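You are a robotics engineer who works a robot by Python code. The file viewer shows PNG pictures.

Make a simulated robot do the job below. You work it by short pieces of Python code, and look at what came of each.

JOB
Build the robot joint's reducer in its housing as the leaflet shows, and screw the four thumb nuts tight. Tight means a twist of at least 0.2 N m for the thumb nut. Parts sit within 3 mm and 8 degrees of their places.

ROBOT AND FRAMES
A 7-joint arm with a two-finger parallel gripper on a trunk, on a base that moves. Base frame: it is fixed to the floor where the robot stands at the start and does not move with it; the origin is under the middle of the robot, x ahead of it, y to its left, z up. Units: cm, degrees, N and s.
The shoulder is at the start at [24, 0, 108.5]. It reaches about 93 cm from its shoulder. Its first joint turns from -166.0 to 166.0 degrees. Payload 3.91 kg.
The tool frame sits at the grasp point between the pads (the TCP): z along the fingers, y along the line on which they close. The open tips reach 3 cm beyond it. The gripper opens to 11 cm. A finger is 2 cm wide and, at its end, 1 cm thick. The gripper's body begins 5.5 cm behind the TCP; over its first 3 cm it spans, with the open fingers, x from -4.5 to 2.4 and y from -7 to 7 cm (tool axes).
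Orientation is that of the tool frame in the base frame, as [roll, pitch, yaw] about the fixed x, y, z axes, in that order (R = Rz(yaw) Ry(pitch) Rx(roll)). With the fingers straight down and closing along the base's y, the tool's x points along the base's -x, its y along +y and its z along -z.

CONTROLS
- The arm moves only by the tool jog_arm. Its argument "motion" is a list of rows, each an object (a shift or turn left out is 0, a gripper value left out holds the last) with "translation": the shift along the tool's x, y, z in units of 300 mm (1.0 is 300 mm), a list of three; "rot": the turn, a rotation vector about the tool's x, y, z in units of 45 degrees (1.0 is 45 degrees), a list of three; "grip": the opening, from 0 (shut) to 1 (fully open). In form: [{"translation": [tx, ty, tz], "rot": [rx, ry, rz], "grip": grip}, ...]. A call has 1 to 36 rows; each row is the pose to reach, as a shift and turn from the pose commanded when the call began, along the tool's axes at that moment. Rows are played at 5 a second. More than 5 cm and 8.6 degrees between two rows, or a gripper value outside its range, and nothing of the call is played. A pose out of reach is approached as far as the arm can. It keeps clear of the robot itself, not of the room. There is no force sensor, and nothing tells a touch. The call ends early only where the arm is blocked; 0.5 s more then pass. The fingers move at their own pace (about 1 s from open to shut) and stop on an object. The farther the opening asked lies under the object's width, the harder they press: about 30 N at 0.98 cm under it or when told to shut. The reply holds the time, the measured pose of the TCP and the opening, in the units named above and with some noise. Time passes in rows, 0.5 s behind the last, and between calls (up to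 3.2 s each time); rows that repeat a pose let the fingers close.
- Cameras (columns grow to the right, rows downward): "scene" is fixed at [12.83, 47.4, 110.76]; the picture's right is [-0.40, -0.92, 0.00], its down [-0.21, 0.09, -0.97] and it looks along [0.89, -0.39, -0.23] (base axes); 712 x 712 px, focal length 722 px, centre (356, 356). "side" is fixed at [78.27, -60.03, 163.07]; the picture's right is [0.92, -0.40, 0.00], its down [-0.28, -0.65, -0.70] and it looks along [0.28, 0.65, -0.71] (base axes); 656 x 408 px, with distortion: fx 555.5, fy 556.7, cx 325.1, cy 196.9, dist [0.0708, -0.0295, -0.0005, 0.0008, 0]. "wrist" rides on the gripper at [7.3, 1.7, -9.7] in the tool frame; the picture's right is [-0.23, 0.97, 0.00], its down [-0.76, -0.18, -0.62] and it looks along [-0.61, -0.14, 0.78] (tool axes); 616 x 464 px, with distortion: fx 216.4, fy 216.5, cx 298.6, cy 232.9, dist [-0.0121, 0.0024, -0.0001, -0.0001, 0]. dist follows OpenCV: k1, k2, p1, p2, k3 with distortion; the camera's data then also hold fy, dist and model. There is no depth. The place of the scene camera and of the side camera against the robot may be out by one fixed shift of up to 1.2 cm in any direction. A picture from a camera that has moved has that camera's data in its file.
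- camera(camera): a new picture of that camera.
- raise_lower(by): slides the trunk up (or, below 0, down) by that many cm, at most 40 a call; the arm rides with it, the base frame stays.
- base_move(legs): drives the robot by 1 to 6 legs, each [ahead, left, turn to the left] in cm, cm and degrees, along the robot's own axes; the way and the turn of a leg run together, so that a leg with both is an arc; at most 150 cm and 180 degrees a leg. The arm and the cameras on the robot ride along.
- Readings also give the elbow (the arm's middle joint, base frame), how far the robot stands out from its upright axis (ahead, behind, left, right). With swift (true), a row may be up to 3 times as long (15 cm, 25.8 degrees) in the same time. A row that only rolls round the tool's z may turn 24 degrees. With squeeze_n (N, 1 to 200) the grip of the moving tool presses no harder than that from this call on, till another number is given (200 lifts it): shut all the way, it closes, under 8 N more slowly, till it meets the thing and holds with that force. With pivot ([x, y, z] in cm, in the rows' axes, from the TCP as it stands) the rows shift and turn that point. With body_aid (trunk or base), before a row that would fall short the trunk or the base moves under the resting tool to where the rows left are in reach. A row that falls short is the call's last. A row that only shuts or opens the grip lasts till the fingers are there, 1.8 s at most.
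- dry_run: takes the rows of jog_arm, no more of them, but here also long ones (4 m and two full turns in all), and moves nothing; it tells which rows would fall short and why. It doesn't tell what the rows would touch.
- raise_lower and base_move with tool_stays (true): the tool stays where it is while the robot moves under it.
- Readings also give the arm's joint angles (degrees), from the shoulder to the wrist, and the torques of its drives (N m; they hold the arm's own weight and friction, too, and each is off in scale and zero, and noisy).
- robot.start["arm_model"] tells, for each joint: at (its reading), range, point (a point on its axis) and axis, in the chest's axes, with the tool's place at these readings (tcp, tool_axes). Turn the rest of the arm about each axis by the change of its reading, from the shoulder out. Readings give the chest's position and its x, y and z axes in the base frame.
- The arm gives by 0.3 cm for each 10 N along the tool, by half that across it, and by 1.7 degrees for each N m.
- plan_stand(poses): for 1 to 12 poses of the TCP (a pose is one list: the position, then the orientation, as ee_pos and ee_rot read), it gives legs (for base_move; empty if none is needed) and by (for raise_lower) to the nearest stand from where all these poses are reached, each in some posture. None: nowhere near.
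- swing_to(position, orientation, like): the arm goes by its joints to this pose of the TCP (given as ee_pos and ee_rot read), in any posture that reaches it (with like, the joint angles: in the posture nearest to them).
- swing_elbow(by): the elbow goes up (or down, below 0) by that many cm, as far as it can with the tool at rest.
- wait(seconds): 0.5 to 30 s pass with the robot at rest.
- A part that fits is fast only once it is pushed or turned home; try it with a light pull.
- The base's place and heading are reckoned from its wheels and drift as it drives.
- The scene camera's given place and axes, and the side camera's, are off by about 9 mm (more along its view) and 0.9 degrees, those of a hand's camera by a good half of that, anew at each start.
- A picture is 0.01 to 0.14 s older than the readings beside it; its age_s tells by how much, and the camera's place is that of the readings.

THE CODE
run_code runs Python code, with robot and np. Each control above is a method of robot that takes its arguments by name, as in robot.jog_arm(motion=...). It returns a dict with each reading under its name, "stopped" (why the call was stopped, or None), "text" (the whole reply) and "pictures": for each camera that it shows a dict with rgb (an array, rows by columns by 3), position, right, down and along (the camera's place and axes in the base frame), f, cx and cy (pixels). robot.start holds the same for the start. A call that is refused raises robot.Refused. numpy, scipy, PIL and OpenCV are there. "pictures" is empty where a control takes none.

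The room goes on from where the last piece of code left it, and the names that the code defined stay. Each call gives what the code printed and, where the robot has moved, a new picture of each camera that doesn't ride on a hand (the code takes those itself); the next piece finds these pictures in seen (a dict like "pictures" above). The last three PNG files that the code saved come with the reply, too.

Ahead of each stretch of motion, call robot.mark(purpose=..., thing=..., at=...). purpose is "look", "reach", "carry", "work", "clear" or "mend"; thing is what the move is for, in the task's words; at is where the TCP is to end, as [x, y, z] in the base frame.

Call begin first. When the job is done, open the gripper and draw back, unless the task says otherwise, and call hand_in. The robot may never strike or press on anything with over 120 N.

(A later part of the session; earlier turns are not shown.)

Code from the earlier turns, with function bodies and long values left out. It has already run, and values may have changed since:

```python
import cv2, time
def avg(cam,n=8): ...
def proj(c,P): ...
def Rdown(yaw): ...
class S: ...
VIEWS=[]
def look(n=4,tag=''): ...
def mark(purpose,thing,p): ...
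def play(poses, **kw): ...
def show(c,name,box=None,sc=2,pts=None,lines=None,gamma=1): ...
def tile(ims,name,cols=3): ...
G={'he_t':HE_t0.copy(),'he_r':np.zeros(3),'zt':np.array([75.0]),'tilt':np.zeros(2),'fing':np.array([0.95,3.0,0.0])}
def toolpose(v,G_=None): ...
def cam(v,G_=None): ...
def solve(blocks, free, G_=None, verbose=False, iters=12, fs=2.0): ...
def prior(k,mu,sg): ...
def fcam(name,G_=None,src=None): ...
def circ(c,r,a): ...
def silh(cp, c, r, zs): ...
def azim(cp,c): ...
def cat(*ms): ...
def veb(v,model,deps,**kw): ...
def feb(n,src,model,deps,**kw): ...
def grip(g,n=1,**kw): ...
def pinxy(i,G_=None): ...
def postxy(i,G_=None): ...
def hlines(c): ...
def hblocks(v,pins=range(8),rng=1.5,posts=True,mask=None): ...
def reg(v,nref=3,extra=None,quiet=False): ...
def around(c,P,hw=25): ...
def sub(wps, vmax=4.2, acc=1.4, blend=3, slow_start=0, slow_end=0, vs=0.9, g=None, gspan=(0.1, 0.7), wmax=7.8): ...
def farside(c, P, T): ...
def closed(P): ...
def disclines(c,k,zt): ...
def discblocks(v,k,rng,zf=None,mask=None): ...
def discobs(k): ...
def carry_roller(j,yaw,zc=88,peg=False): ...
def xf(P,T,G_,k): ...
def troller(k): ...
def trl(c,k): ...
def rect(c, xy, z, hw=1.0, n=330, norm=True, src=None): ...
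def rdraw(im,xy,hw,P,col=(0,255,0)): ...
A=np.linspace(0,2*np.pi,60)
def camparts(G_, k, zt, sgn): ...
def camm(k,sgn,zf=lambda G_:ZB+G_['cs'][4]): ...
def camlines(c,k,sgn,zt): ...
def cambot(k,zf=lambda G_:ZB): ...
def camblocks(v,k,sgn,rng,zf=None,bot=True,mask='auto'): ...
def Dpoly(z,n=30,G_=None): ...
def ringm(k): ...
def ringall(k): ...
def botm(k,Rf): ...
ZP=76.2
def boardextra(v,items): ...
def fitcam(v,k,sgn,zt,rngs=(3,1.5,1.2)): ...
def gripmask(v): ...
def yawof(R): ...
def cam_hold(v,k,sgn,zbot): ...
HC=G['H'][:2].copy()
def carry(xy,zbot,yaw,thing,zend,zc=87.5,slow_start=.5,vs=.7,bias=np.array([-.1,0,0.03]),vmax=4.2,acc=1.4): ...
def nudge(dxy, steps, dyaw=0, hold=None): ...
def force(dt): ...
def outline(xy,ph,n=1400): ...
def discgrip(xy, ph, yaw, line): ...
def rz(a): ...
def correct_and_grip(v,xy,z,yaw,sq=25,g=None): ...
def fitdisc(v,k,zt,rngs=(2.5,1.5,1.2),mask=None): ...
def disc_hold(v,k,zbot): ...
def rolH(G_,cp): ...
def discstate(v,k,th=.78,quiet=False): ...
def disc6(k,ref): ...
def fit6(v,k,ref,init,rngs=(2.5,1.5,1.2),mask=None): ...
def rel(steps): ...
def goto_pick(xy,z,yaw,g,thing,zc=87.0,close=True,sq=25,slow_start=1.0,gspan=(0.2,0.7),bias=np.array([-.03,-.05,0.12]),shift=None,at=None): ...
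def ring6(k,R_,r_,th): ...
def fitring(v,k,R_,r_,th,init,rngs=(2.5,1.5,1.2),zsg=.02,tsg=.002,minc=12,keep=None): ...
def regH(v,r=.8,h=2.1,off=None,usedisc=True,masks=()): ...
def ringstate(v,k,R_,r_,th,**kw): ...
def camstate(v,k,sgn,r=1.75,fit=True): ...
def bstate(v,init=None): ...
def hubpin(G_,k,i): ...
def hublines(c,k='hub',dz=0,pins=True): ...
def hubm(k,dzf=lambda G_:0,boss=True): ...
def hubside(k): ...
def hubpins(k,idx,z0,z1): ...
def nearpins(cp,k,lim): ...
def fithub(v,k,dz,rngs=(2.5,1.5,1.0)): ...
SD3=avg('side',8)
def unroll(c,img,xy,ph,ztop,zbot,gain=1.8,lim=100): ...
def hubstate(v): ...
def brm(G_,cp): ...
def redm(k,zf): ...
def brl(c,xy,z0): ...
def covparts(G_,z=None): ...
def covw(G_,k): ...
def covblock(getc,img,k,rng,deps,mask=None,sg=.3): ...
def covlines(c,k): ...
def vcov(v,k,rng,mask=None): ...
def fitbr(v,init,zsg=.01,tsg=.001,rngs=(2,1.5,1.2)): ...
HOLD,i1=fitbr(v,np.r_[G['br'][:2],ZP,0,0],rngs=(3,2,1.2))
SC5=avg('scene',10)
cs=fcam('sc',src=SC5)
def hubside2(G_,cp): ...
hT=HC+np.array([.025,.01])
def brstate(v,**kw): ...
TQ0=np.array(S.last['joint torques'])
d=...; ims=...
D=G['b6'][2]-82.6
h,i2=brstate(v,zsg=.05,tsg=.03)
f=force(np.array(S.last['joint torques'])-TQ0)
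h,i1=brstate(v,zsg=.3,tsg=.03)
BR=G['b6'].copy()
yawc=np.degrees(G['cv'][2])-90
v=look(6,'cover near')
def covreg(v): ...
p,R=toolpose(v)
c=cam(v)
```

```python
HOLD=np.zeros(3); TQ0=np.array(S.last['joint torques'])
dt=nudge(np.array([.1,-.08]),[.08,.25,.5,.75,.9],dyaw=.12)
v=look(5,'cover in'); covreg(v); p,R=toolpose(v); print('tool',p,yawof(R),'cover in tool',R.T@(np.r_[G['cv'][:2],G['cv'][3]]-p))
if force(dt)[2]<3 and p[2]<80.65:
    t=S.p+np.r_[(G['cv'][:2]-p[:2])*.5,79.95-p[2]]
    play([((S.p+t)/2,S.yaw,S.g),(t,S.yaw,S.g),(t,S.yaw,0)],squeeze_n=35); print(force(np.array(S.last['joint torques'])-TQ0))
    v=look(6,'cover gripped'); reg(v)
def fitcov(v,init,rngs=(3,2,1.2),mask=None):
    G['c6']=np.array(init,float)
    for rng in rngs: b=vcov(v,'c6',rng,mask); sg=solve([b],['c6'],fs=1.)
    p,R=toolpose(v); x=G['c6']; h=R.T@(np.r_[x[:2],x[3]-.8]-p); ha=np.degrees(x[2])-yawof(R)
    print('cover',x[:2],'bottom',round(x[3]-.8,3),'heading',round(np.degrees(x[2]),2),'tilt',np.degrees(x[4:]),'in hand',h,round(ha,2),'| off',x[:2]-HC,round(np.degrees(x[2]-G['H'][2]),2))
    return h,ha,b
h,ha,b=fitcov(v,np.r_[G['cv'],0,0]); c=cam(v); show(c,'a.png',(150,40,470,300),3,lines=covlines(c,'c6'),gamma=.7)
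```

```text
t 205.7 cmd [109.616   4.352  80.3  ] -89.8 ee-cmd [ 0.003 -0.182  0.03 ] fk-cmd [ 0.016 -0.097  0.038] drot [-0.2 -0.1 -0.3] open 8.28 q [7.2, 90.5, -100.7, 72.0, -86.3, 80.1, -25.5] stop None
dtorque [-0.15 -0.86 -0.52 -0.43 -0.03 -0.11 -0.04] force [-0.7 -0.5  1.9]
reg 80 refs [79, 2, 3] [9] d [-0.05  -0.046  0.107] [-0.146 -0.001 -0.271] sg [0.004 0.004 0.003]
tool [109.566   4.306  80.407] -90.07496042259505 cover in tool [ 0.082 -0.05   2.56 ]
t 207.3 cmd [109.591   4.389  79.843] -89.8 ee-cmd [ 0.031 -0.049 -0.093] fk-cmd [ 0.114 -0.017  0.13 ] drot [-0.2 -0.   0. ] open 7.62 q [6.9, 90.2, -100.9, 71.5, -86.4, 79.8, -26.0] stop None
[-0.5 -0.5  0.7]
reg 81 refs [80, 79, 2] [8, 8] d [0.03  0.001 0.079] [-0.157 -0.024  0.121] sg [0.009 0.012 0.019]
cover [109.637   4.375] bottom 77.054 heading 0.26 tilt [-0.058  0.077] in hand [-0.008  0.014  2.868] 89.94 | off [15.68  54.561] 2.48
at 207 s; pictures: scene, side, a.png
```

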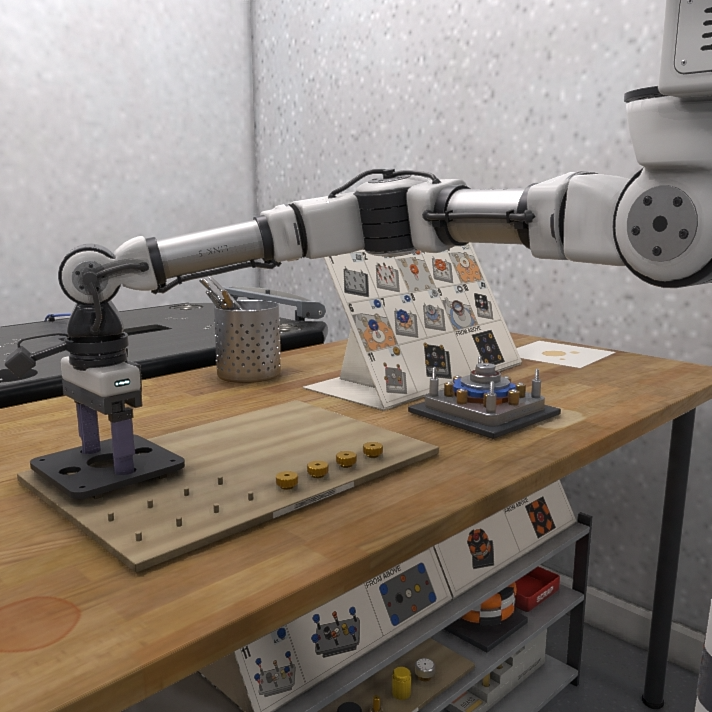

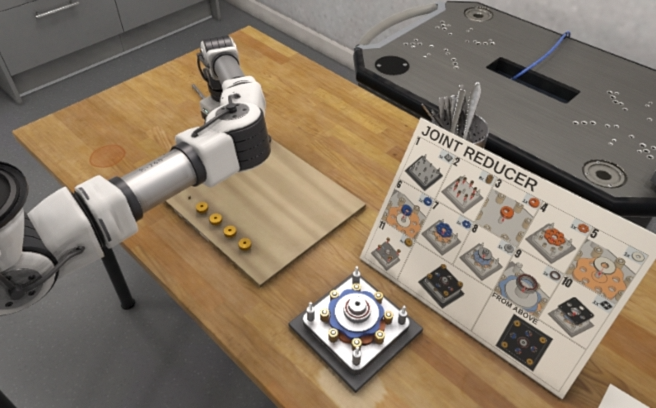

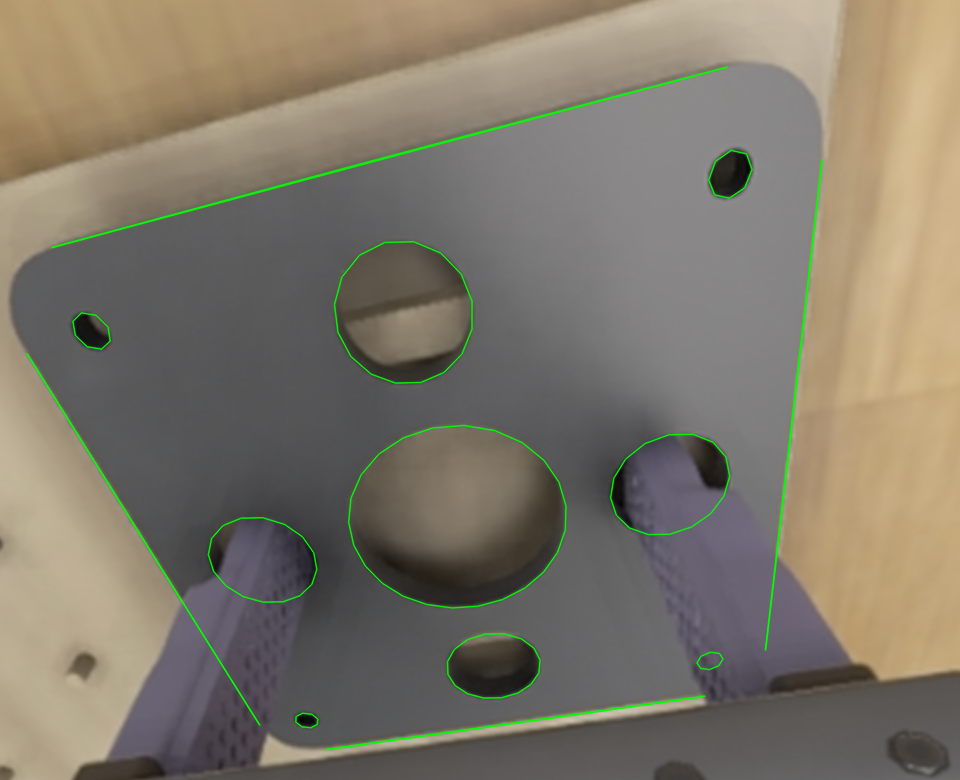

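```python
HOLD,HA=h,ha; yaw=np.degrees(G['H'][2])-HA; tgt=np.r_[HC+[.02,0],82.85]-Rdown(yaw)@HOLD-np.array([-.08,0,.08]); mark('carry','cover',tgt-[0,0,2.15])
TQ0=np.array(S.last['joint torques']); p0=S.p.copy()
play([(p0+[0,0,d],S.yaw,0) for d in (.2,.6,1.2,1.8,2.1)]); print(force(np.array(S.last['joint torques'])-TQ0))
v=look(4,'cover lifted'); reg(v); p,R=toolpose(v); h,ha,b=fitcov(v,np.r_[(p+R@HOLD)[:2],np.radians(yawof(R)+HA),(p+R@HOLD)[2]+.8,0,0])
assert np.linalg.norm(h-HOLD)<.1 and np.abs(np.degrees(G['c6'][4:])).max()<1.2
play(sub([(np.r_[S.p[:2]+[-1,-3],87.5],S.yaw),(np.array([97,-28,87.8]),-91.5),(np.r_[tgt[:2],87.8],yaw),(tgt,yaw)],blend=[4,8,1.0],slow_end=.9,vs=.6,vmax=3.8,acc=1.1))
def covmask(v):
    p,R=toolpose(v); c=cam(v); m=gripmask(v); P=np.array([p+R@(HOLD+[x,y,z]) for x in np.linspace(-7.1,7.1,8) for y in np.linspace(-7.1,7.1,8) for z in (0,-.8)])
    cv2.fillConvexPoly(m,cv2.convexHull(np.round(proj(c,P)).astype(np.int32)),1); return cv2.dilate(m,np.ones((5,5),np.uint8))
def covstate(v):
    def ex():
        B=hblocks(v,pins=[],mask=covmask(v)); return B
    reg(v,extra=ex); p,R=toolpose(v); h,ha,b=fitcov(v,np.r_[(p+R@HOLD)[:2],np.radians(yawof(R)+HA),(p+R@HOLD)[2]+.8,0,0]); c=cam(v)
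    return show(c,None,(130,20,490,300),3,lines=covlines(c,'c6')+hlines(c)[-8:]+[proj(c,circ((*postxy(j),82.4),.25,A)[0]) for j in range(4)]+[proj(c,circ((*BR[:2],81.78),r_,A)[0]) for r_ in G['red']],gamma=.7)
v=look(6,'cover over'); tile([covstate(v)],'a.png',1)
```

```text
t 208.6 cmd [109.591   4.389  81.943] -89.8 ee-cmd [ 0.048 -0.087  0.057] fk-cmd [ 0.046 -0.009  0.019] drot [-0.2 -0.   0. ] open 7.61 q [7.2, 91.8, -99.9, 72.2, -85.3, 81.3, -25.8] stop None
[ 0.4  0.4 -1.7]
reg 82 refs [79, 80, 81] [14, 9, 9] d [0.006 0.026 0.018] [-0.137  0.022  0.089] sg [0.006 0.005 0.003]
cover [109.6     4.406] bottom 79.093 heading 0.24 tilt [-0.026 -0.042] in hand [-0.003  0.004  2.868] 89.96 | off [15.644 54.592] 2.47
t 213.1 cmd [ 94.043 -50.177  85.638] -92.2 ee-cmd [-0.16   0.024 -0.088] fk-cmd [ 0.093 -0.138 -0.142] drot [ 0.1  -0.   -0.03] open 7.61 q [87.9, 97.1, -95.9, 111.3, -85.4, 81.9, -65.2] stop None
reg 83 refs [36, 18, 24] [7, 8, 7] d [-0.093  0.009 -0.025] [0.068 0.071 0.01 ] sg [0.012 0.009 0.019]
cover [ 93.959 -50.173] bottom 82.737 heading -2.2 tilt [0.247 0.097] in hand [-0.007  0.013  2.877] 89.96 | off [0.002 0.013] 0.03
at 213 s; pictures: scene, side, a.png
```

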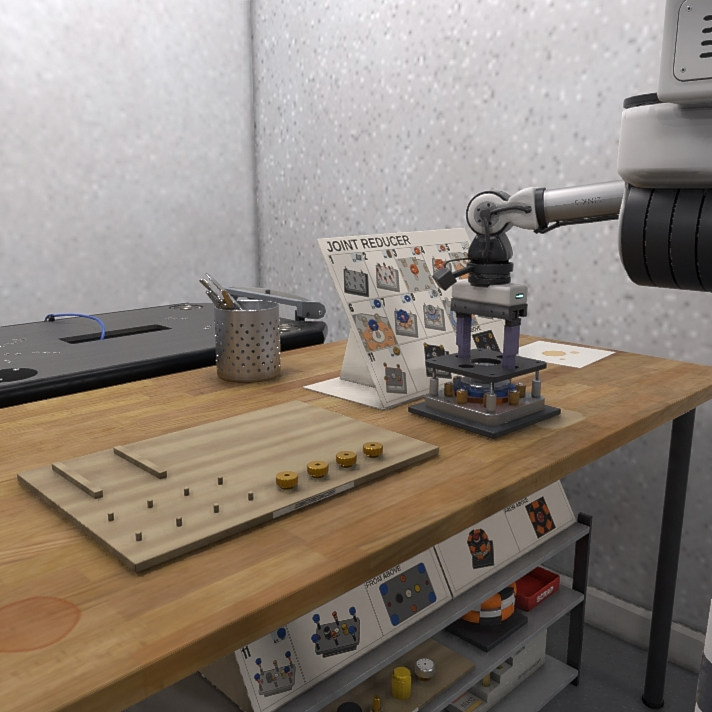

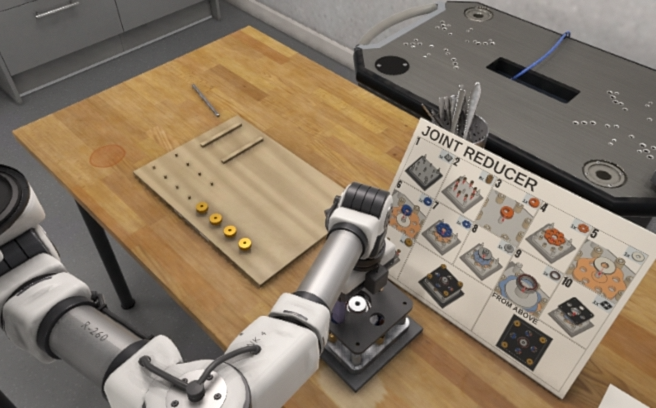

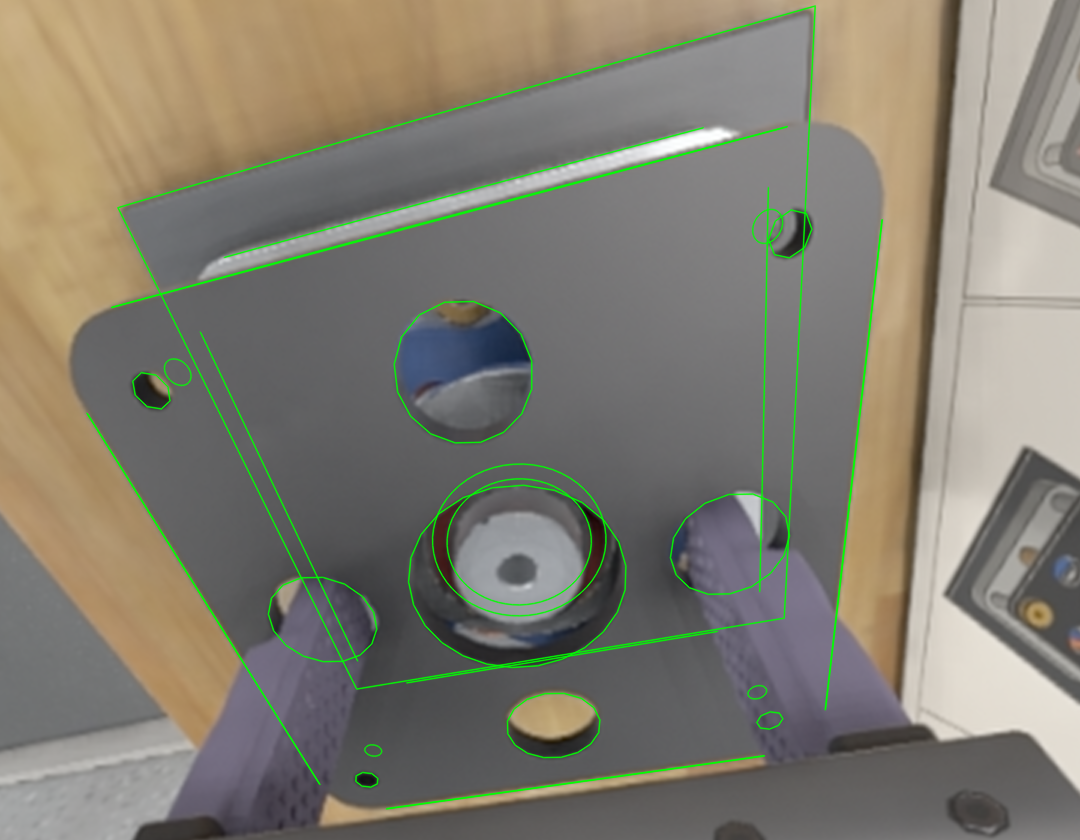

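```python
TQ0=np.array(S.last['joint torques'])
dt=nudge(np.array([0,0]),[.12,.3,.48,.62])
v=look(5,'cover on studs'); im=covstate(v); f=force(np.array(S.last['joint torques'])-TQ0)
if f[2]<3.5 and G['c6'][3]-.8<82.28:
    D=G['c6'][3]-.8-81.45; dt=nudge((BR[:2]*.5+HC*.5-G['c6'][:2])*.7,[.12,D*.5,D*.8,D])
    v=look(5,'cover on bearing'); im=covstate(v); print(force(np.array(S.last['joint torques'])-TQ0))
tile([im],'a.png',1)
```

```text
t 214.2 cmd [ 94.043 -50.177  85.018] -92.2 ee-cmd [ 0.03   0.014 -0.008] fk-cmd [ 0.122 -0.212 -0.098] drot [0.1  0.1  0.07] open 7.61 q [87.8, 96.7, -96.5, 111.1, -85.9, 81.5, -65.3] stop None
dtorque [ 0.03  0.31  0.3  -0.02  0.06  0.03 -0.06] force [ 0.3 -0.1 -1. ]
reg 84 refs [83, 36, 18] [8, 7, 8] d [-0.087 -0.021 -0.005] [ 0.096  0.106 -0.025] sg [0.01  0.008 0.018]
cover [ 93.965 -50.209] bottom 82.137 heading -2.28 tilt [0.327 0.175] in hand [-0.015  0.016  2.876] 89.91 | off [ 0.009 -0.023] -0.06
t 215.1 cmd [ 94.055 -50.168  84.331] -92.2 ee-cmd [-0.073 -0.088  0.249] fk-cmd [ 0.085 -0.255  0.223] drot [-0.01 -0.2  -0.03] open 7.61 q [87.7, 96.5, -97.0, 111.1, -86.5, 81.2, -65.0] stop None
dtorque [-0.13 -1.26 -2.27  0.17 -0.01 -0.21  0.07] force [-0.6 -0.1  6. ]
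reg 85 refs [84, 83, 36] [8, 8, 7] d [-0.099 -0.031  0.271] [ 0.031 -0.035 -0.031] sg [0.01  0.008 0.017]
cover [ 93.958 -50.207] bottom 81.733 heading -2.21 tilt [ 0.191 -0.253] in hand [-0.009  0.     2.869] 89.99 | off [ 0.001 -0.021] 0.02
[-0.3 -0.1  4.9]
at 215 s; pictures: scene, side, a.png
```

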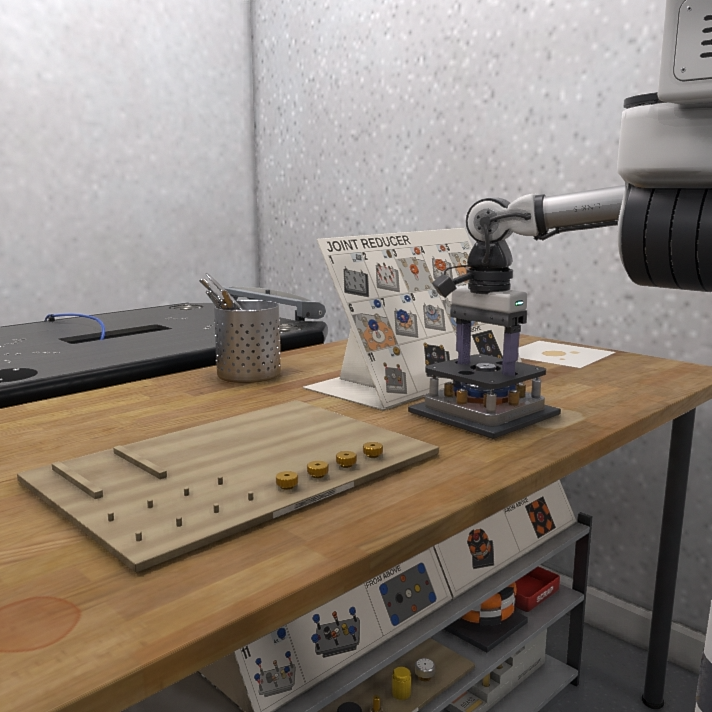

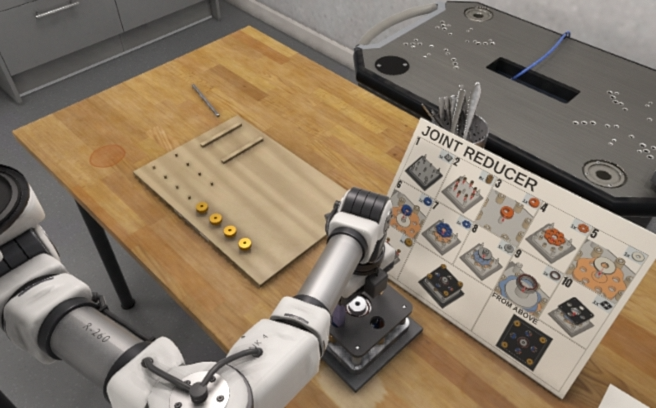

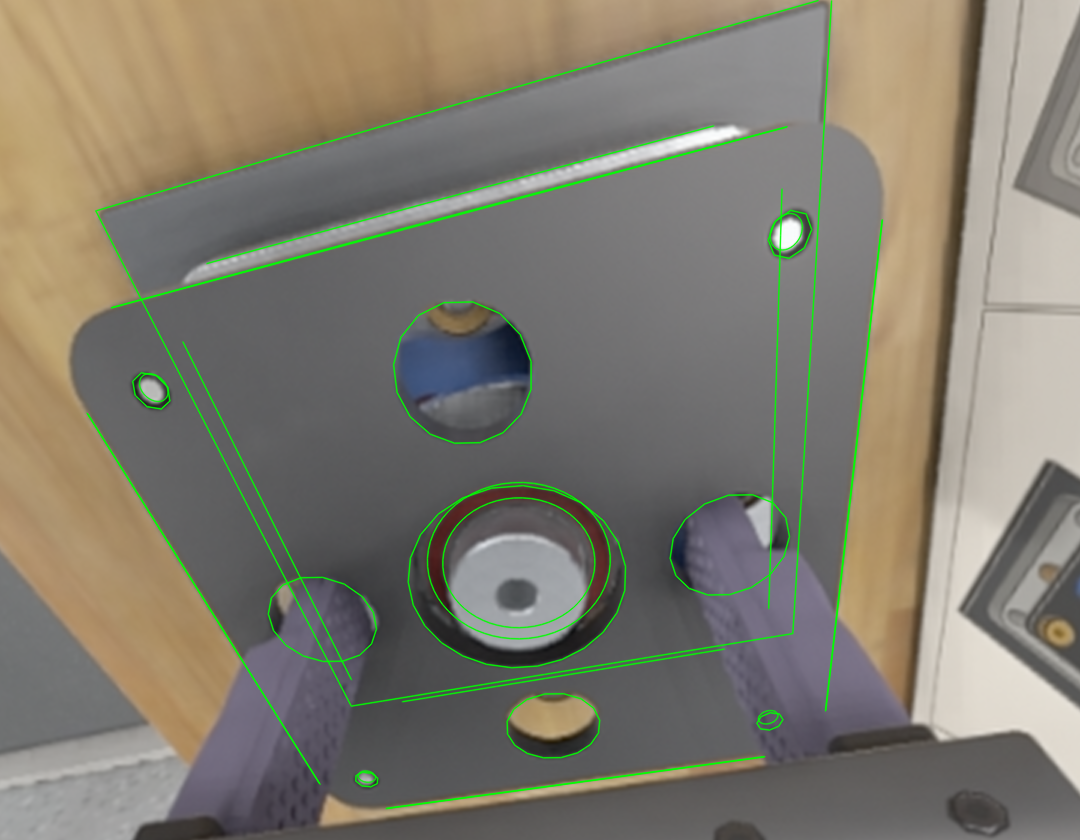

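```python
f=rel([(.04,0,.1),(.09,.01,.14),(.14,.01,.12),(.15,.01,.02),(.12,.01,-.08)])
v=look(5,'cover slide'); tile([covstate(v)],'a.png',1)
```

```text
t 216.2 cmd [ 94.175 -50.158  84.251] -92.2 ee-cmd [-0.151 -0.072  0.329] fk-cmd [ 0.007 -0.137  0.437] drot [-0.1   0.   -0.03] open 7.61 q [87.5, 96.5, -97.0, 110.9, -86.5, 81.3, -65.0] stop None
force [-4.8 -0.   6.8]
reg 86 refs [85, 84, 83] [8, 8, 8] d [-0.167 -0.02   0.345] [-0.099  0.103 -0.07 ] sg [0.01  0.008 0.017]
cover [ 94.017 -50.216] bottom 81.699 heading -2.51 tilt [0.595 0.244] in hand [-0.032  0.015  2.897] 89.73 | off [ 0.06 -0.03] -0.28
at 216 s; pictures: scene, side, a.png
```

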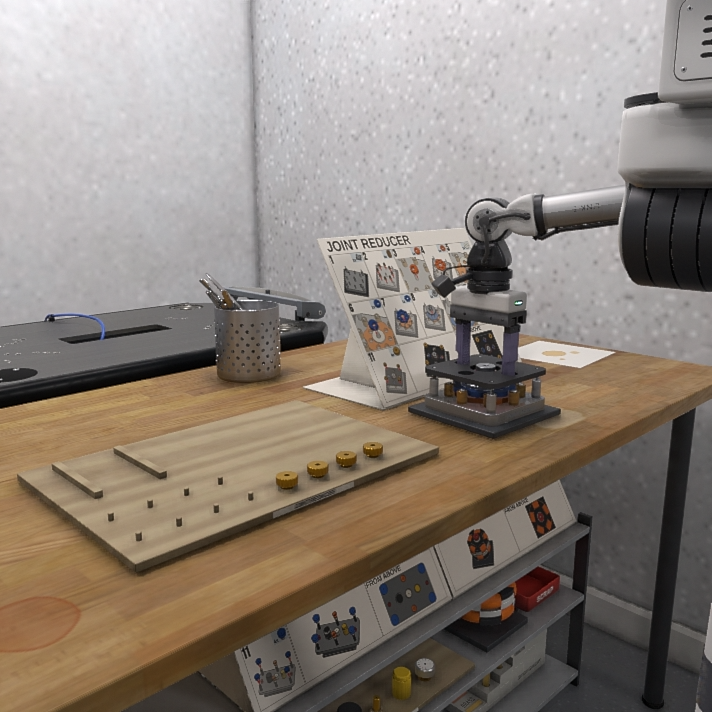

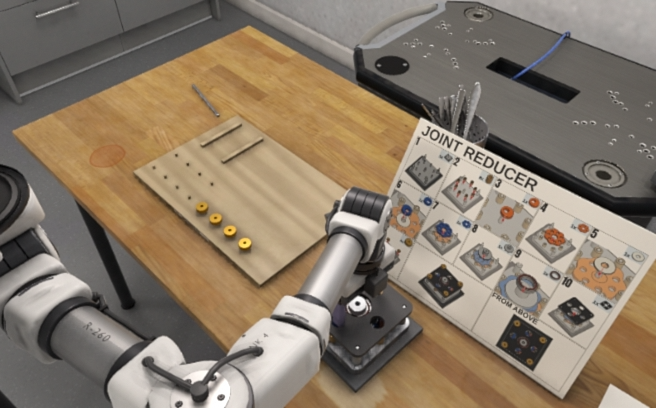

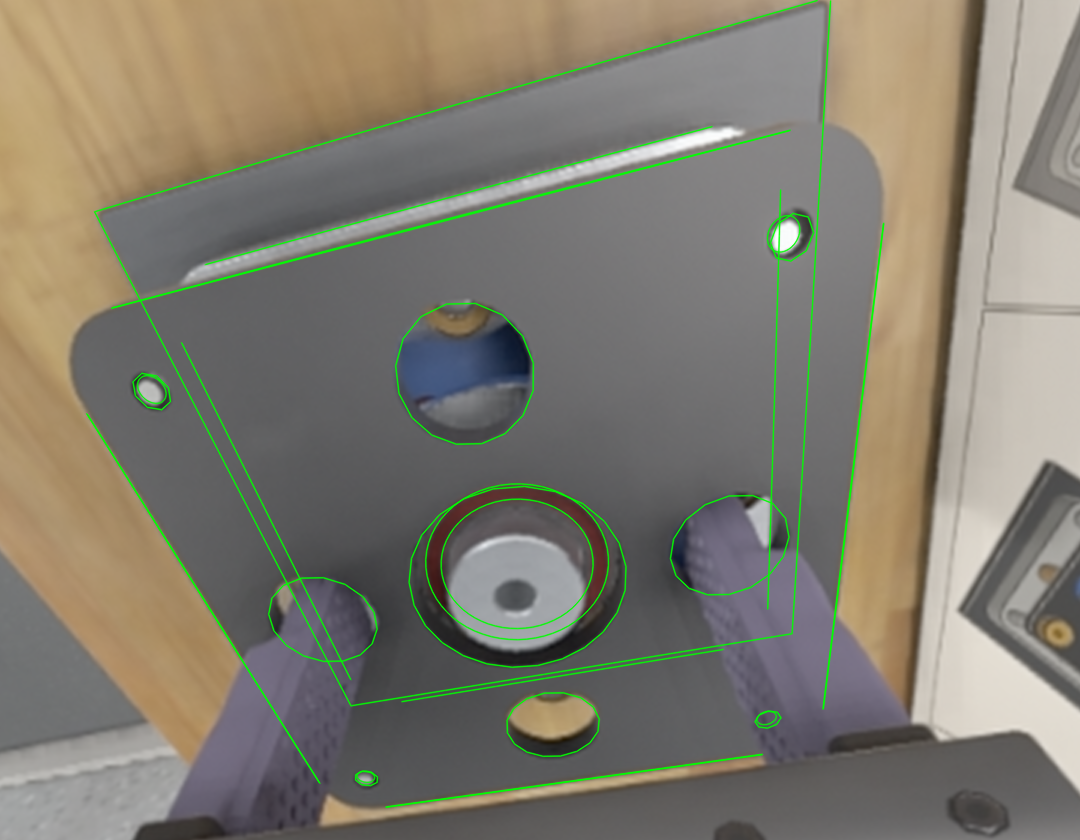

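```python
ims=[]
for i in (85,86):
    v=VIEWS[i]; c=cam(v); p,R=toolpose(v); q=p+R@np.array([-.008,.01,2.872])
    G['c6']=np.r_[q[:2],np.radians(yawof(R)+HA),q[2]+.8,0,0]; h,ha,b=fitcov(v,G['c6'],rngs=(1.2,1.0))
    ap=np.ones((464,616),np.uint8); cv2.fillConvexPoly(ap,cv2.convexHull(np.round(proj(c,covw(G,'c6')[4][0])).astype(np.int32)),0); ap=cv2.dilate(ap,np.ones((3,3),np.uint8))
    G['b6']=BR.copy(); m=lambda G_,cp:xf(*cat(*[(lambda P,T:(P,T*s_))(*circ((0,0,1.175),r_,np.arange(48)*np.pi/24)) for r_,s_ in zip(G_['red'],(-1,1))]),G_,'b6')
    for rng in (1.5,1.2): bb=veb(v,m,['b6'],rng=rng,minc=4,pol=[.5,-.6,-.6],mask=ap); sg=solve([bb,prior('b6',BR,[9,9,.001,.001,.001])],['b6'],fs=1.)
    G['h3']=np.r_[hT,2.0]; mh=lambda G_,cp:cat(circ((*G_['h3'][:2],82.9),.449,np.arange(16)*np.pi/8),circ((*G_['h3'][:2],82.88),1.464,np.arange(24)*np.pi/12))
    for rng in (1.5,1.2): bh=veb(v,mh,['h3'],rng=rng,minc=6); solve([bh,prior('h3',G['h3'].copy(),[9,9,.001])],['h3'],fs=1.)
    print('bearing',G['b6'][:2]-HC,sg['b6'][:2],'hub',G['h3'][:2]-HC,'cover',G['c6'][:2]-HC)
    L=covlines(c,'c6')+[proj(c,circ((*G['c6'][:2],G['c6'][3]-.8),2.41,A)[0]),proj(c,circ((*G['b6'][:2],81.72),2.36,A)[0])]
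    ims+=[show(c,None,(258,172,348,250),7,lines=L,pts=np.r_[bb[0].pts,bh[0].pts],gamma=.5),show(c,None,(258,172,348,250),7,gamma=.5)]
tile(ims,'a.png',2)
```

```text
cover [ 93.958 -50.21 ] bottom 81.726 heading -2.2 tilt [ 0.298 -0.266] in hand [-0.012  0.001  2.876] 89.99 | off [ 0.002 -0.023] 0.02
bearing [ 0.042 -0.034] [0.004 0.006] hub [0.004 0.001] cover [ 0.002 -0.023]
cover [ 94.004 -50.193] bottom 81.717 heading -2.23 tilt [ 0.272 -0.105] in hand [-0.01   0.002  2.878] 90.0 | off [ 0.047 -0.007] -0.01
bearing [ 0.058 -0.029] [0.004 0.006] hub [0.018 0.002] cover [ 0.047 -0.007]
at 216 s; pictures: a.png
```

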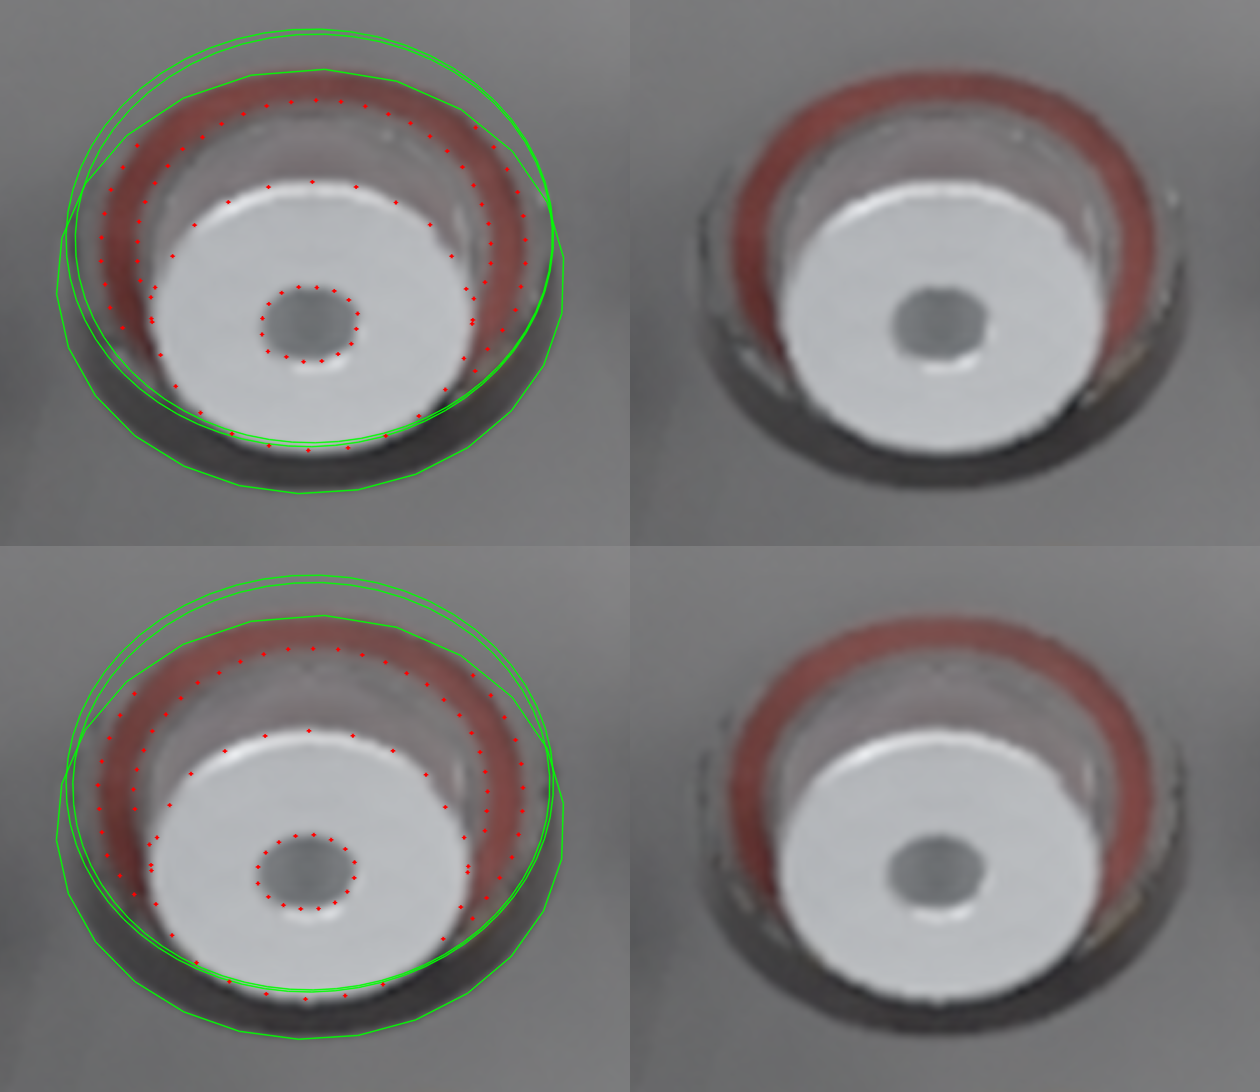

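```python
f=rel([(-.02,-.06,.1),(-.05,-.13,.15),(-.10,-.16,.15),(-.15,-.12,.12),(-.12,-.06,.05),(-.09,-.06,-.03)])
def covstate(v):
    reg(v,extra=lambda:hblocks(v,pins=[],mask=covmask(v))); p,R=toolpose(v); h,ha,b=fitcov(v,np.r_[(p+R@HOLD)[:2],np.radians(yawof(R)+HA),(p+R@HOLD)[2]+.8,0,0],rngs=(1.5,1.2,1.0)); c=cam(v)
    ap=np.ones((464,616),np.uint8); cv2.fillConvexPoly(ap,cv2.convexHull(np.round(proj(c,covw(G,'c6')[4][0])).astype(np.int32)),0); ap=cv2.dilate(ap,np.ones((3,3),np.uint8))
    G['b6']=BR.copy(); m=lambda G_,cp:xf(*cat(*[(lambda P,T:(P,T*s_))(*circ((0,0,1.175),r_,np.arange(48)*np.pi/24)) for r_,s_ in zip(G_['red'],(-1,1))]),G_,'b6')
    for rng in (1.5,1.2): bb=veb(v,m,['b6'],rng=rng,minc=4,pol=[.5,-.6,-.6],mask=ap); solve([bb,prior('b6',BR,[9,9,.001,.001,.001])],['b6'],fs=1.)
    print('bearing',G['b6'][:2]-HC,'cover-bearing',G['c6'][:2]-G['b6'][:2])
    return show(c,None,(140,60,440,290),2.5,lines=covlines(c,'c6'),gamma=.6)
HOLD=np.array([-.009,.005,2.873]); HA=89.98
v=look(5,'cover slide2'); tile([covstate(v)],'a.png',1)
```

```text
t 217.6 cmd [ 94.085 -50.218  84.221] -92.2 ee-cmd [ 0.016 -0.063  0.159] fk-cmd [0.032 0.011 0.042] drot [ 0.1   0.1  -0.13] open 7.57 q [87.6, 96.3, -97.2, 111.0, -86.6, 81.0, -65.2] stop None
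force [ 0.4  0.3 -0. ]
reg 87 refs [86, 85, 84] [8, 8, 8] d [-0.048  0.112  0.097] [-0.064  0.098  0.163] sg [0.01  0.008 0.017]
cover [ 94.041 -50.106] bottom 81.446 heading -1.92 tilt [ 0.177 -0.095] in hand [0.004 0.009 2.872] 90.08 | off [0.085 0.08 ] 0.31
bearing [0.083 0.061] cover-bearing [0.002 0.019]
at 218 s; pictures: scene, side, a.png
```

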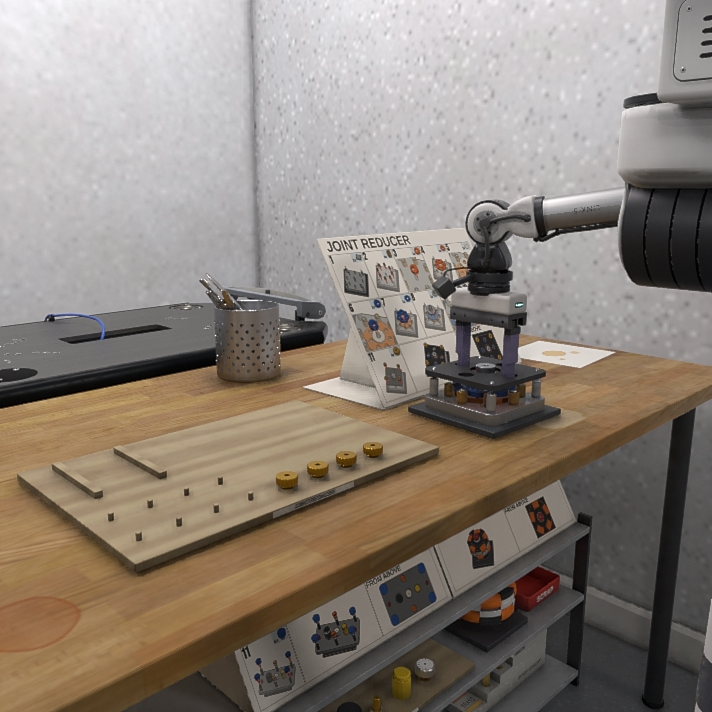

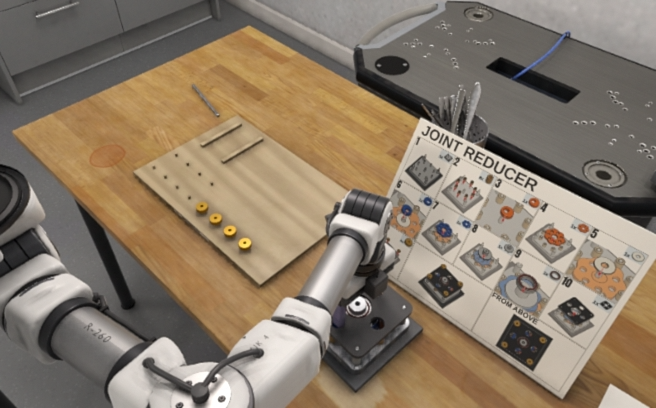

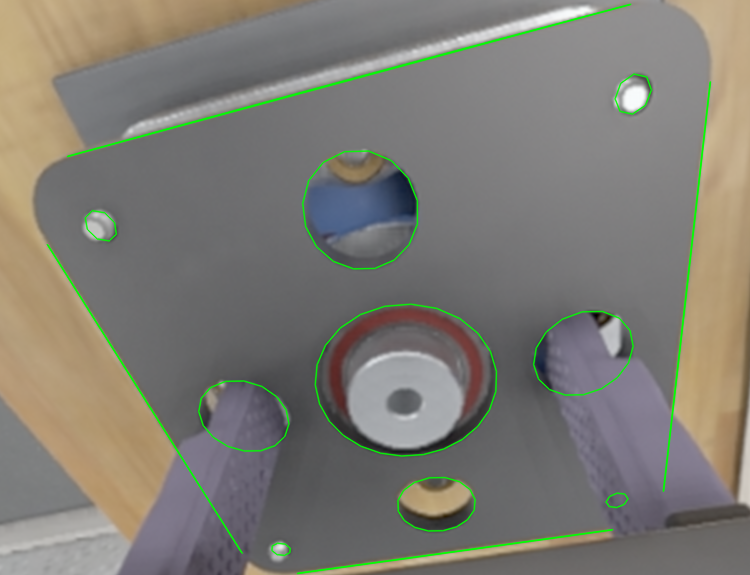

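```python
f=rel([(-.03,-.03,-.15,-.1),(-.05,-.05,-.42,-.2),(-.05,-.05,-.7,-.2),(-.05,-.05,-.88,-.2)])
v=look(5,'cover down'); im=covstate(v)
if G['c6'][3]-.8<80.85 and f[2]<15:
    mark('clear','cover',S.p+[0,0,6]); grip(8.25); print(force(np.array(S.last['joint torques'])-TQ0))
    v=look(5,'cover released'); im=covstate(v)
tile([im],'a.png',1)
```

```text
t 218.7 cmd [ 94.035 -50.268  83.341] -92.4 ee-cmd [ 0.003 -0.064  0.169] fk-cmd [-0.013 -0.02   0.126] drot [-0.2   0.01  0.27] open 7.57 q [87.6, 95.8, -98.1, 111.0, -87.5, 80.4, -65.0] stop None
force [1.4 0.3 1.7]
reg 88 refs [87, 85, 86] [7, 7, 7] d [-0.094  0.004  0.231] [-0.003  0.013  0.162] sg [0.01  0.007 0.017]
cover [ 93.948 -50.256] bottom 80.687 heading -2.28 tilt [ 0.272 -0.026] in hand [0.008 0.007 2.885] 89.92 | off [-0.009 -0.07 ] -0.06
bearing [-0.004 -0.003] cover-bearing [-0.005 -0.067]
t 219.5 cmd [ 94.035 -50.268  83.341] -92.4 ee-cmd [-0.081  0.023  0.069] fk-cmd [-0.053 -0.043  0.039] drot [-0.3   0.01  0.27] open 8.29 q [87.6, 95.8, -98.2, 111.1, -87.7, 80.4, -64.9] stop None
[ 0.8 -0.2  0.4]
reg 89 refs [88, 87, 85] [7, 7, 7] d [-0.071  0.104  0.124] [-0.353  0.054  0.383] sg [0.009 0.008 0.017]
cover [ 93.964 -50.156] bottom 80.709 heading -2.04 tilt [-0.125 -0.073] in hand [0.026 0.001 2.756] 89.94 | off [0.007 0.03 ] 0.18
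bearing [0.032 0.078] cover-bearing [-0.025 -0.048]
at 220 s; pictures: scene, side, a.png
```

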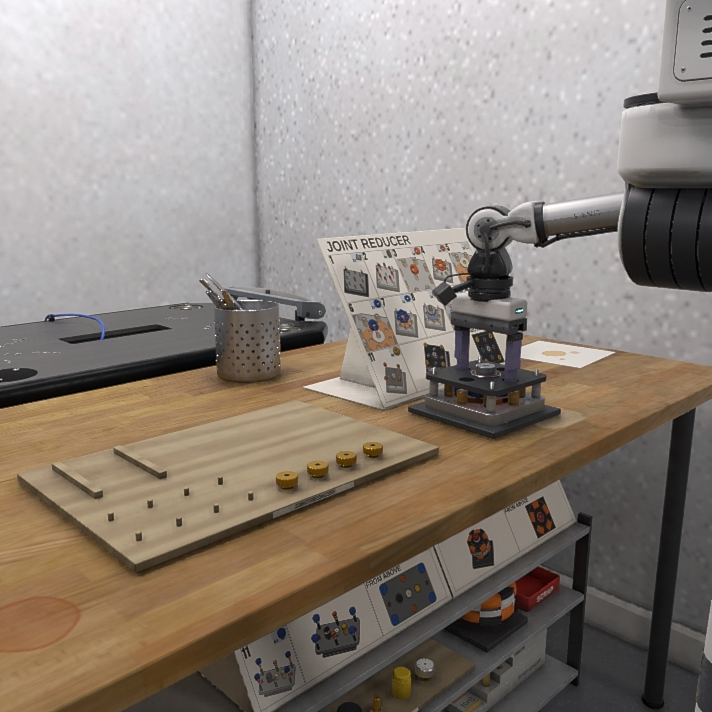

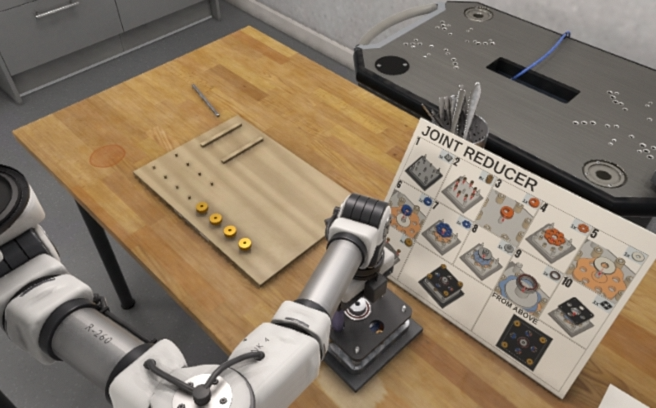

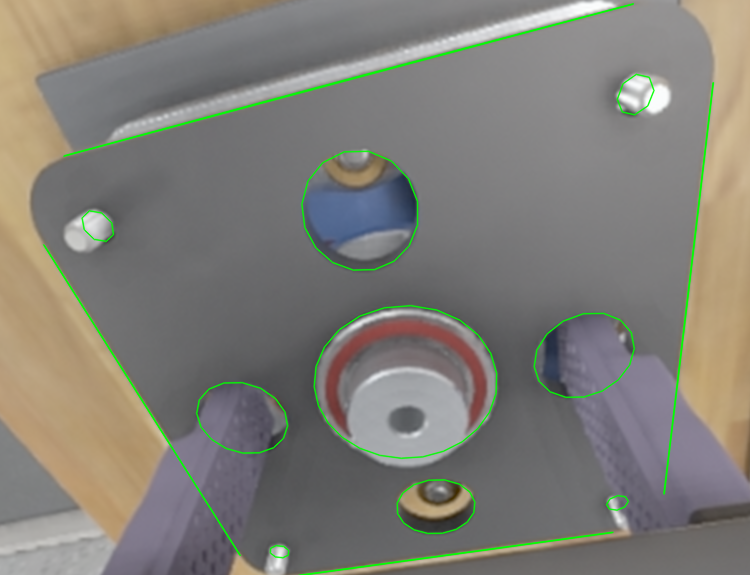

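```python
CV=np.r_[HC+[0,0],G['H'][2],81.5,0,0]
G['ns']=np.array([1.28,.3,77.65]); NK=['n1','n2','n3','n4']
for k in NK: G[k]=G['P_'+k][:2].copy()
def nutm(k,zf=lambda G_:G_['ns'][2]): return lambda G_,cp:cat(circ((*G_[k][:2],zf(G_)),G_['ns'][0],azim(cp,G_[k])+np.linspace(1.6,2*np.pi-1.6,24)),circ((*G_[k][:2],zf(G_)),G_['ns'][1],np.arange(12)*np.pi/6))
for rng in (2.5,1.5,1.2):
    B=[veb(VIEWS[i],nutm(k),[k,'ns'],rng=rng,minc=8) for k in NK for i in (5,6,7,35,47,48,53,73,14)]
    B+=[feb(n,src,nutm(k),[k,'ns'],rng=1.2,sg=.5) for k in NK for n,src in [('sc',SC5),('sd',SD3)]]
    sg=solve(B,NK+['ns'],fs=1.)
print({k:G[k] for k in sg})
def nutlines(c,xy,zt): return [proj(c,circ((*xy,z),r_,A)[0]) for z,r_ in [(zt,G['ns'][0]),(zt,G['ns'][1]),(zt-.9,G['ns'][0]),(zt-1.4,.7)]]
cs=fcam('sc',src=SC5); ims=[show(cs,None,around(cs,[*G['n1'],77],18),12,lines=nutlines(cs,G['n1'],G['ns'][2]),gamma=.7),show(cs,None,around(cs,[*G['n1'],77],18),12,gamma=.7)]
for i,k in [(73,'n4'),(48,'n2'),(53,'n1'),(6,'n2')]:
    c=cam(VIEWS[i]); ims.append(show(c,None,around(c,[*G[k],77.2],36),6,lines=nutlines(c,G[k],G['ns'][2])[:2],gamma=.8))
tile(ims,'a.png',3)
v=VIEWS[15]; show(v,'b.png',(400,0,616,260),4)
```

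```text
{'n1': array([91.312, -8.641]), 'n2': array([ 91.324, -13.344]), 'n3': array([ 91.333, -18.042]), 'n4': array([ 91.344, -22.746]), 'ns': array([ 1.216,  0.323, 77.675])}
at 220 s; pictures: a.png, b.png
```

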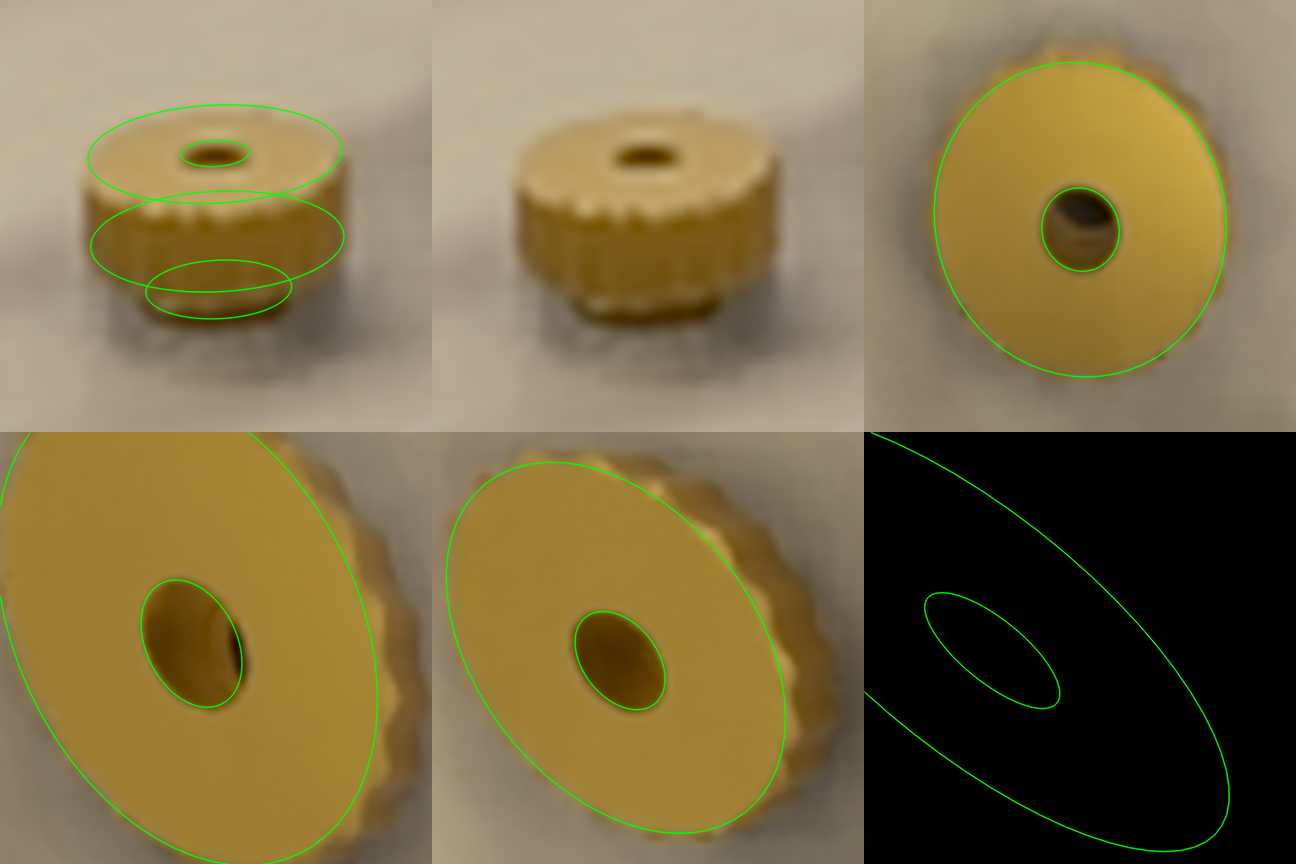

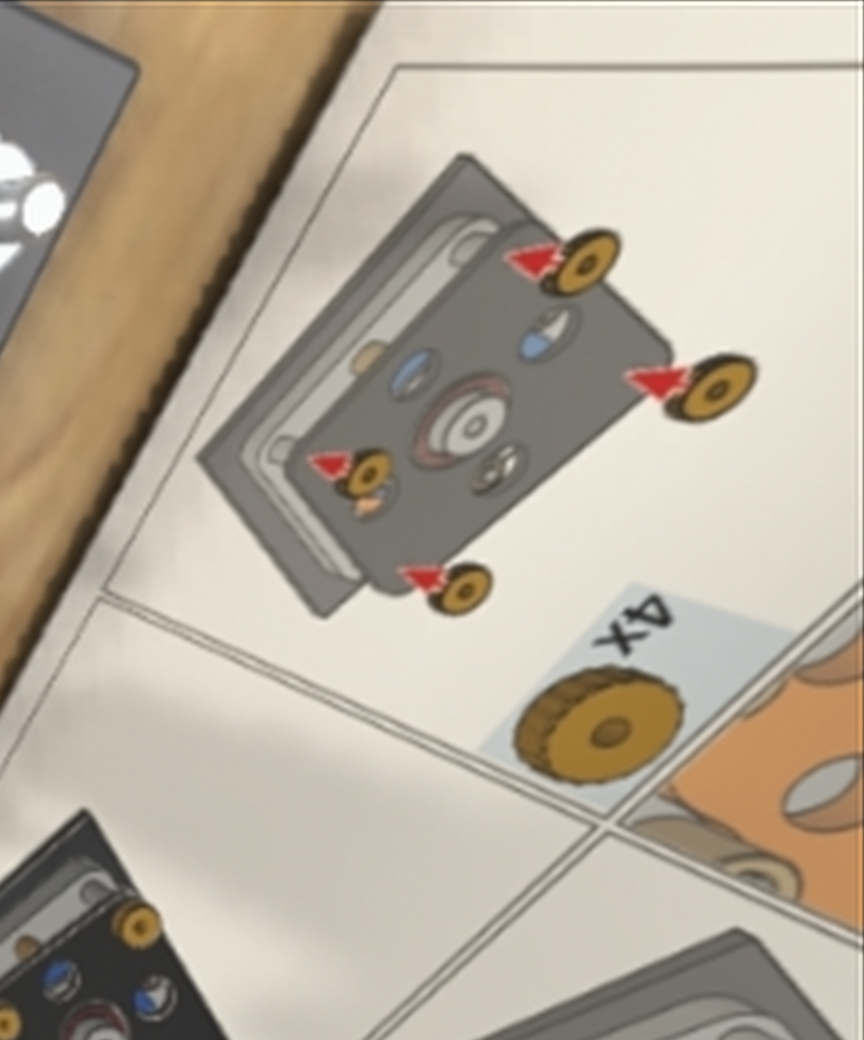

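```python
NH=1.48
def fitnut(v,init,zsg=.005,tsg=.001,rngs=(2.5,1.5,1.2),hole=True):
    G['n6']=np.array(init,float); pr=prior('n6',init,[9,9,zsg,tsg,tsg])
    def m(G_,cp):
        a0=azim(cp,G_['n6']); ms=[circ((0,0,NH),G_['ns'][0],a0+np.linspace(1.6,2*np.pi-1.6,30))]
        if hole: ms.append(circ((0,0,NH),G_['ns'][1],np.arange(24)*np.pi/12))
        return xf(*cat(*ms),G_,'n6')
    for rng in rngs:
        b=veb(v,m,['n6'],rng=rng,minc=6); sg=solve([b,pr],['n6'],fs=1.)
    p,R=toolpose(v); h=R.T@(G['n6'][:3]-p); c=cam(v)
    print('nut',G['n6'][:3],'tilt',np.degrees(G['n6'][3:]),'in hand',h)
    return h,show(c,None,around(c,G['n6'][:3]+[0,0,1],30),7,pts=b[0].pts,lines=[proj(c,xf(*circ((0,0,z),r_,A),G,'n6')[0]) for z,r_ in [(NH,G['ns'][0]),(NH,G['ns'][1])]],gamma=.8)
def pick_nut(k,yaw,slow_start=1.0):
    global HOLD
    goto_pick(G[k],79.68,yaw,3.5,'thumb nut',zc=88,gspan=(.25,.7),sq=25,bias=np.array([-.03,-.02,.08]),slow_start=slow_start)
    assert 2.2<S.last['opening']<2.7
    v=look(5,k+' gripped'); reg(v); p,R=toolpose(v); q=R.T@(np.r_[G[k],ZP]-p); print('before',q)
    HOLD,im=fitnut(v,np.r_[(p+R@np.array([q[0],0,q[2]]))[:2],ZP,0,0]); return im
p0=S.p.copy(); pre=[(p0+[0,0,d],S.yaw,S.g) for d in (.15,.45,.85)]
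_play=play
def play_pre(rows,**kw): return _play(pre+rows,**kw)
S.p=pre[-1][0]; tgt=np.r_[G['n4'],79.68]-np.array([-.03,-.02,.08]); mark('reach','thumb nut',tgt)
rows=sub([(np.r_[S.p[:2],88],S.yaw),(np.r_[tgt[:2],88],-3),(tgt,-3)],blend=[1.8,3.5],slow_start=.6,slow_end=1.0,vs=.9,g=3.5,gspan=(.2,.7)); S.p=p0
play(pre+rows+[(tgt,-3,0)],squeeze_n=25)
v=look(5,'n4 gripped'); reg(v); p,R=toolpose(v); q=R.T@(np.r_[G['n4'],ZP]-p); print('before',q)
HOLD,im=fitnut(v,np.r_[(p+R@np.array([q[0],0,q[2]]))[:2],ZP,0,0])
SC6=avg('scene',8); cs=fcam('sc',src=SC6); G['cvp']=CV.copy()
tile([im,show(cs,None,(415,345,555,425),6,lines=covlines(cs,'cvp')[:9],gamma=.7)],'a.png',2)
```

```text
t 224.7 cmd [ 91.374 -22.726  79.6  ] -3.0 ee-cmd [-0.112  0.032 -0.06 ] fk-cmd [-0.123 -0.004 -0.07 ] drot [ 0.2  -0.01 -0.1 ] open 2.46 q [60.4, 93.0, -101.6, 129.8, -95.1, 79.0, -107.3] stop None
reg 90 refs [33, 32, 47] [9, 10, 7] d [-0.123 -0.01   0.03 ] [ 0.183 -0.03  -0.034] sg [0.008 0.009 0.015]
before [-0.092 -0.017  3.43 ]
nut [ 91.347 -22.719  76.2  ] tilt [-0.001  0.002] in hand [-0.094  0.01   3.43 ]
at 225 s; pictures: scene, side, a.png
```

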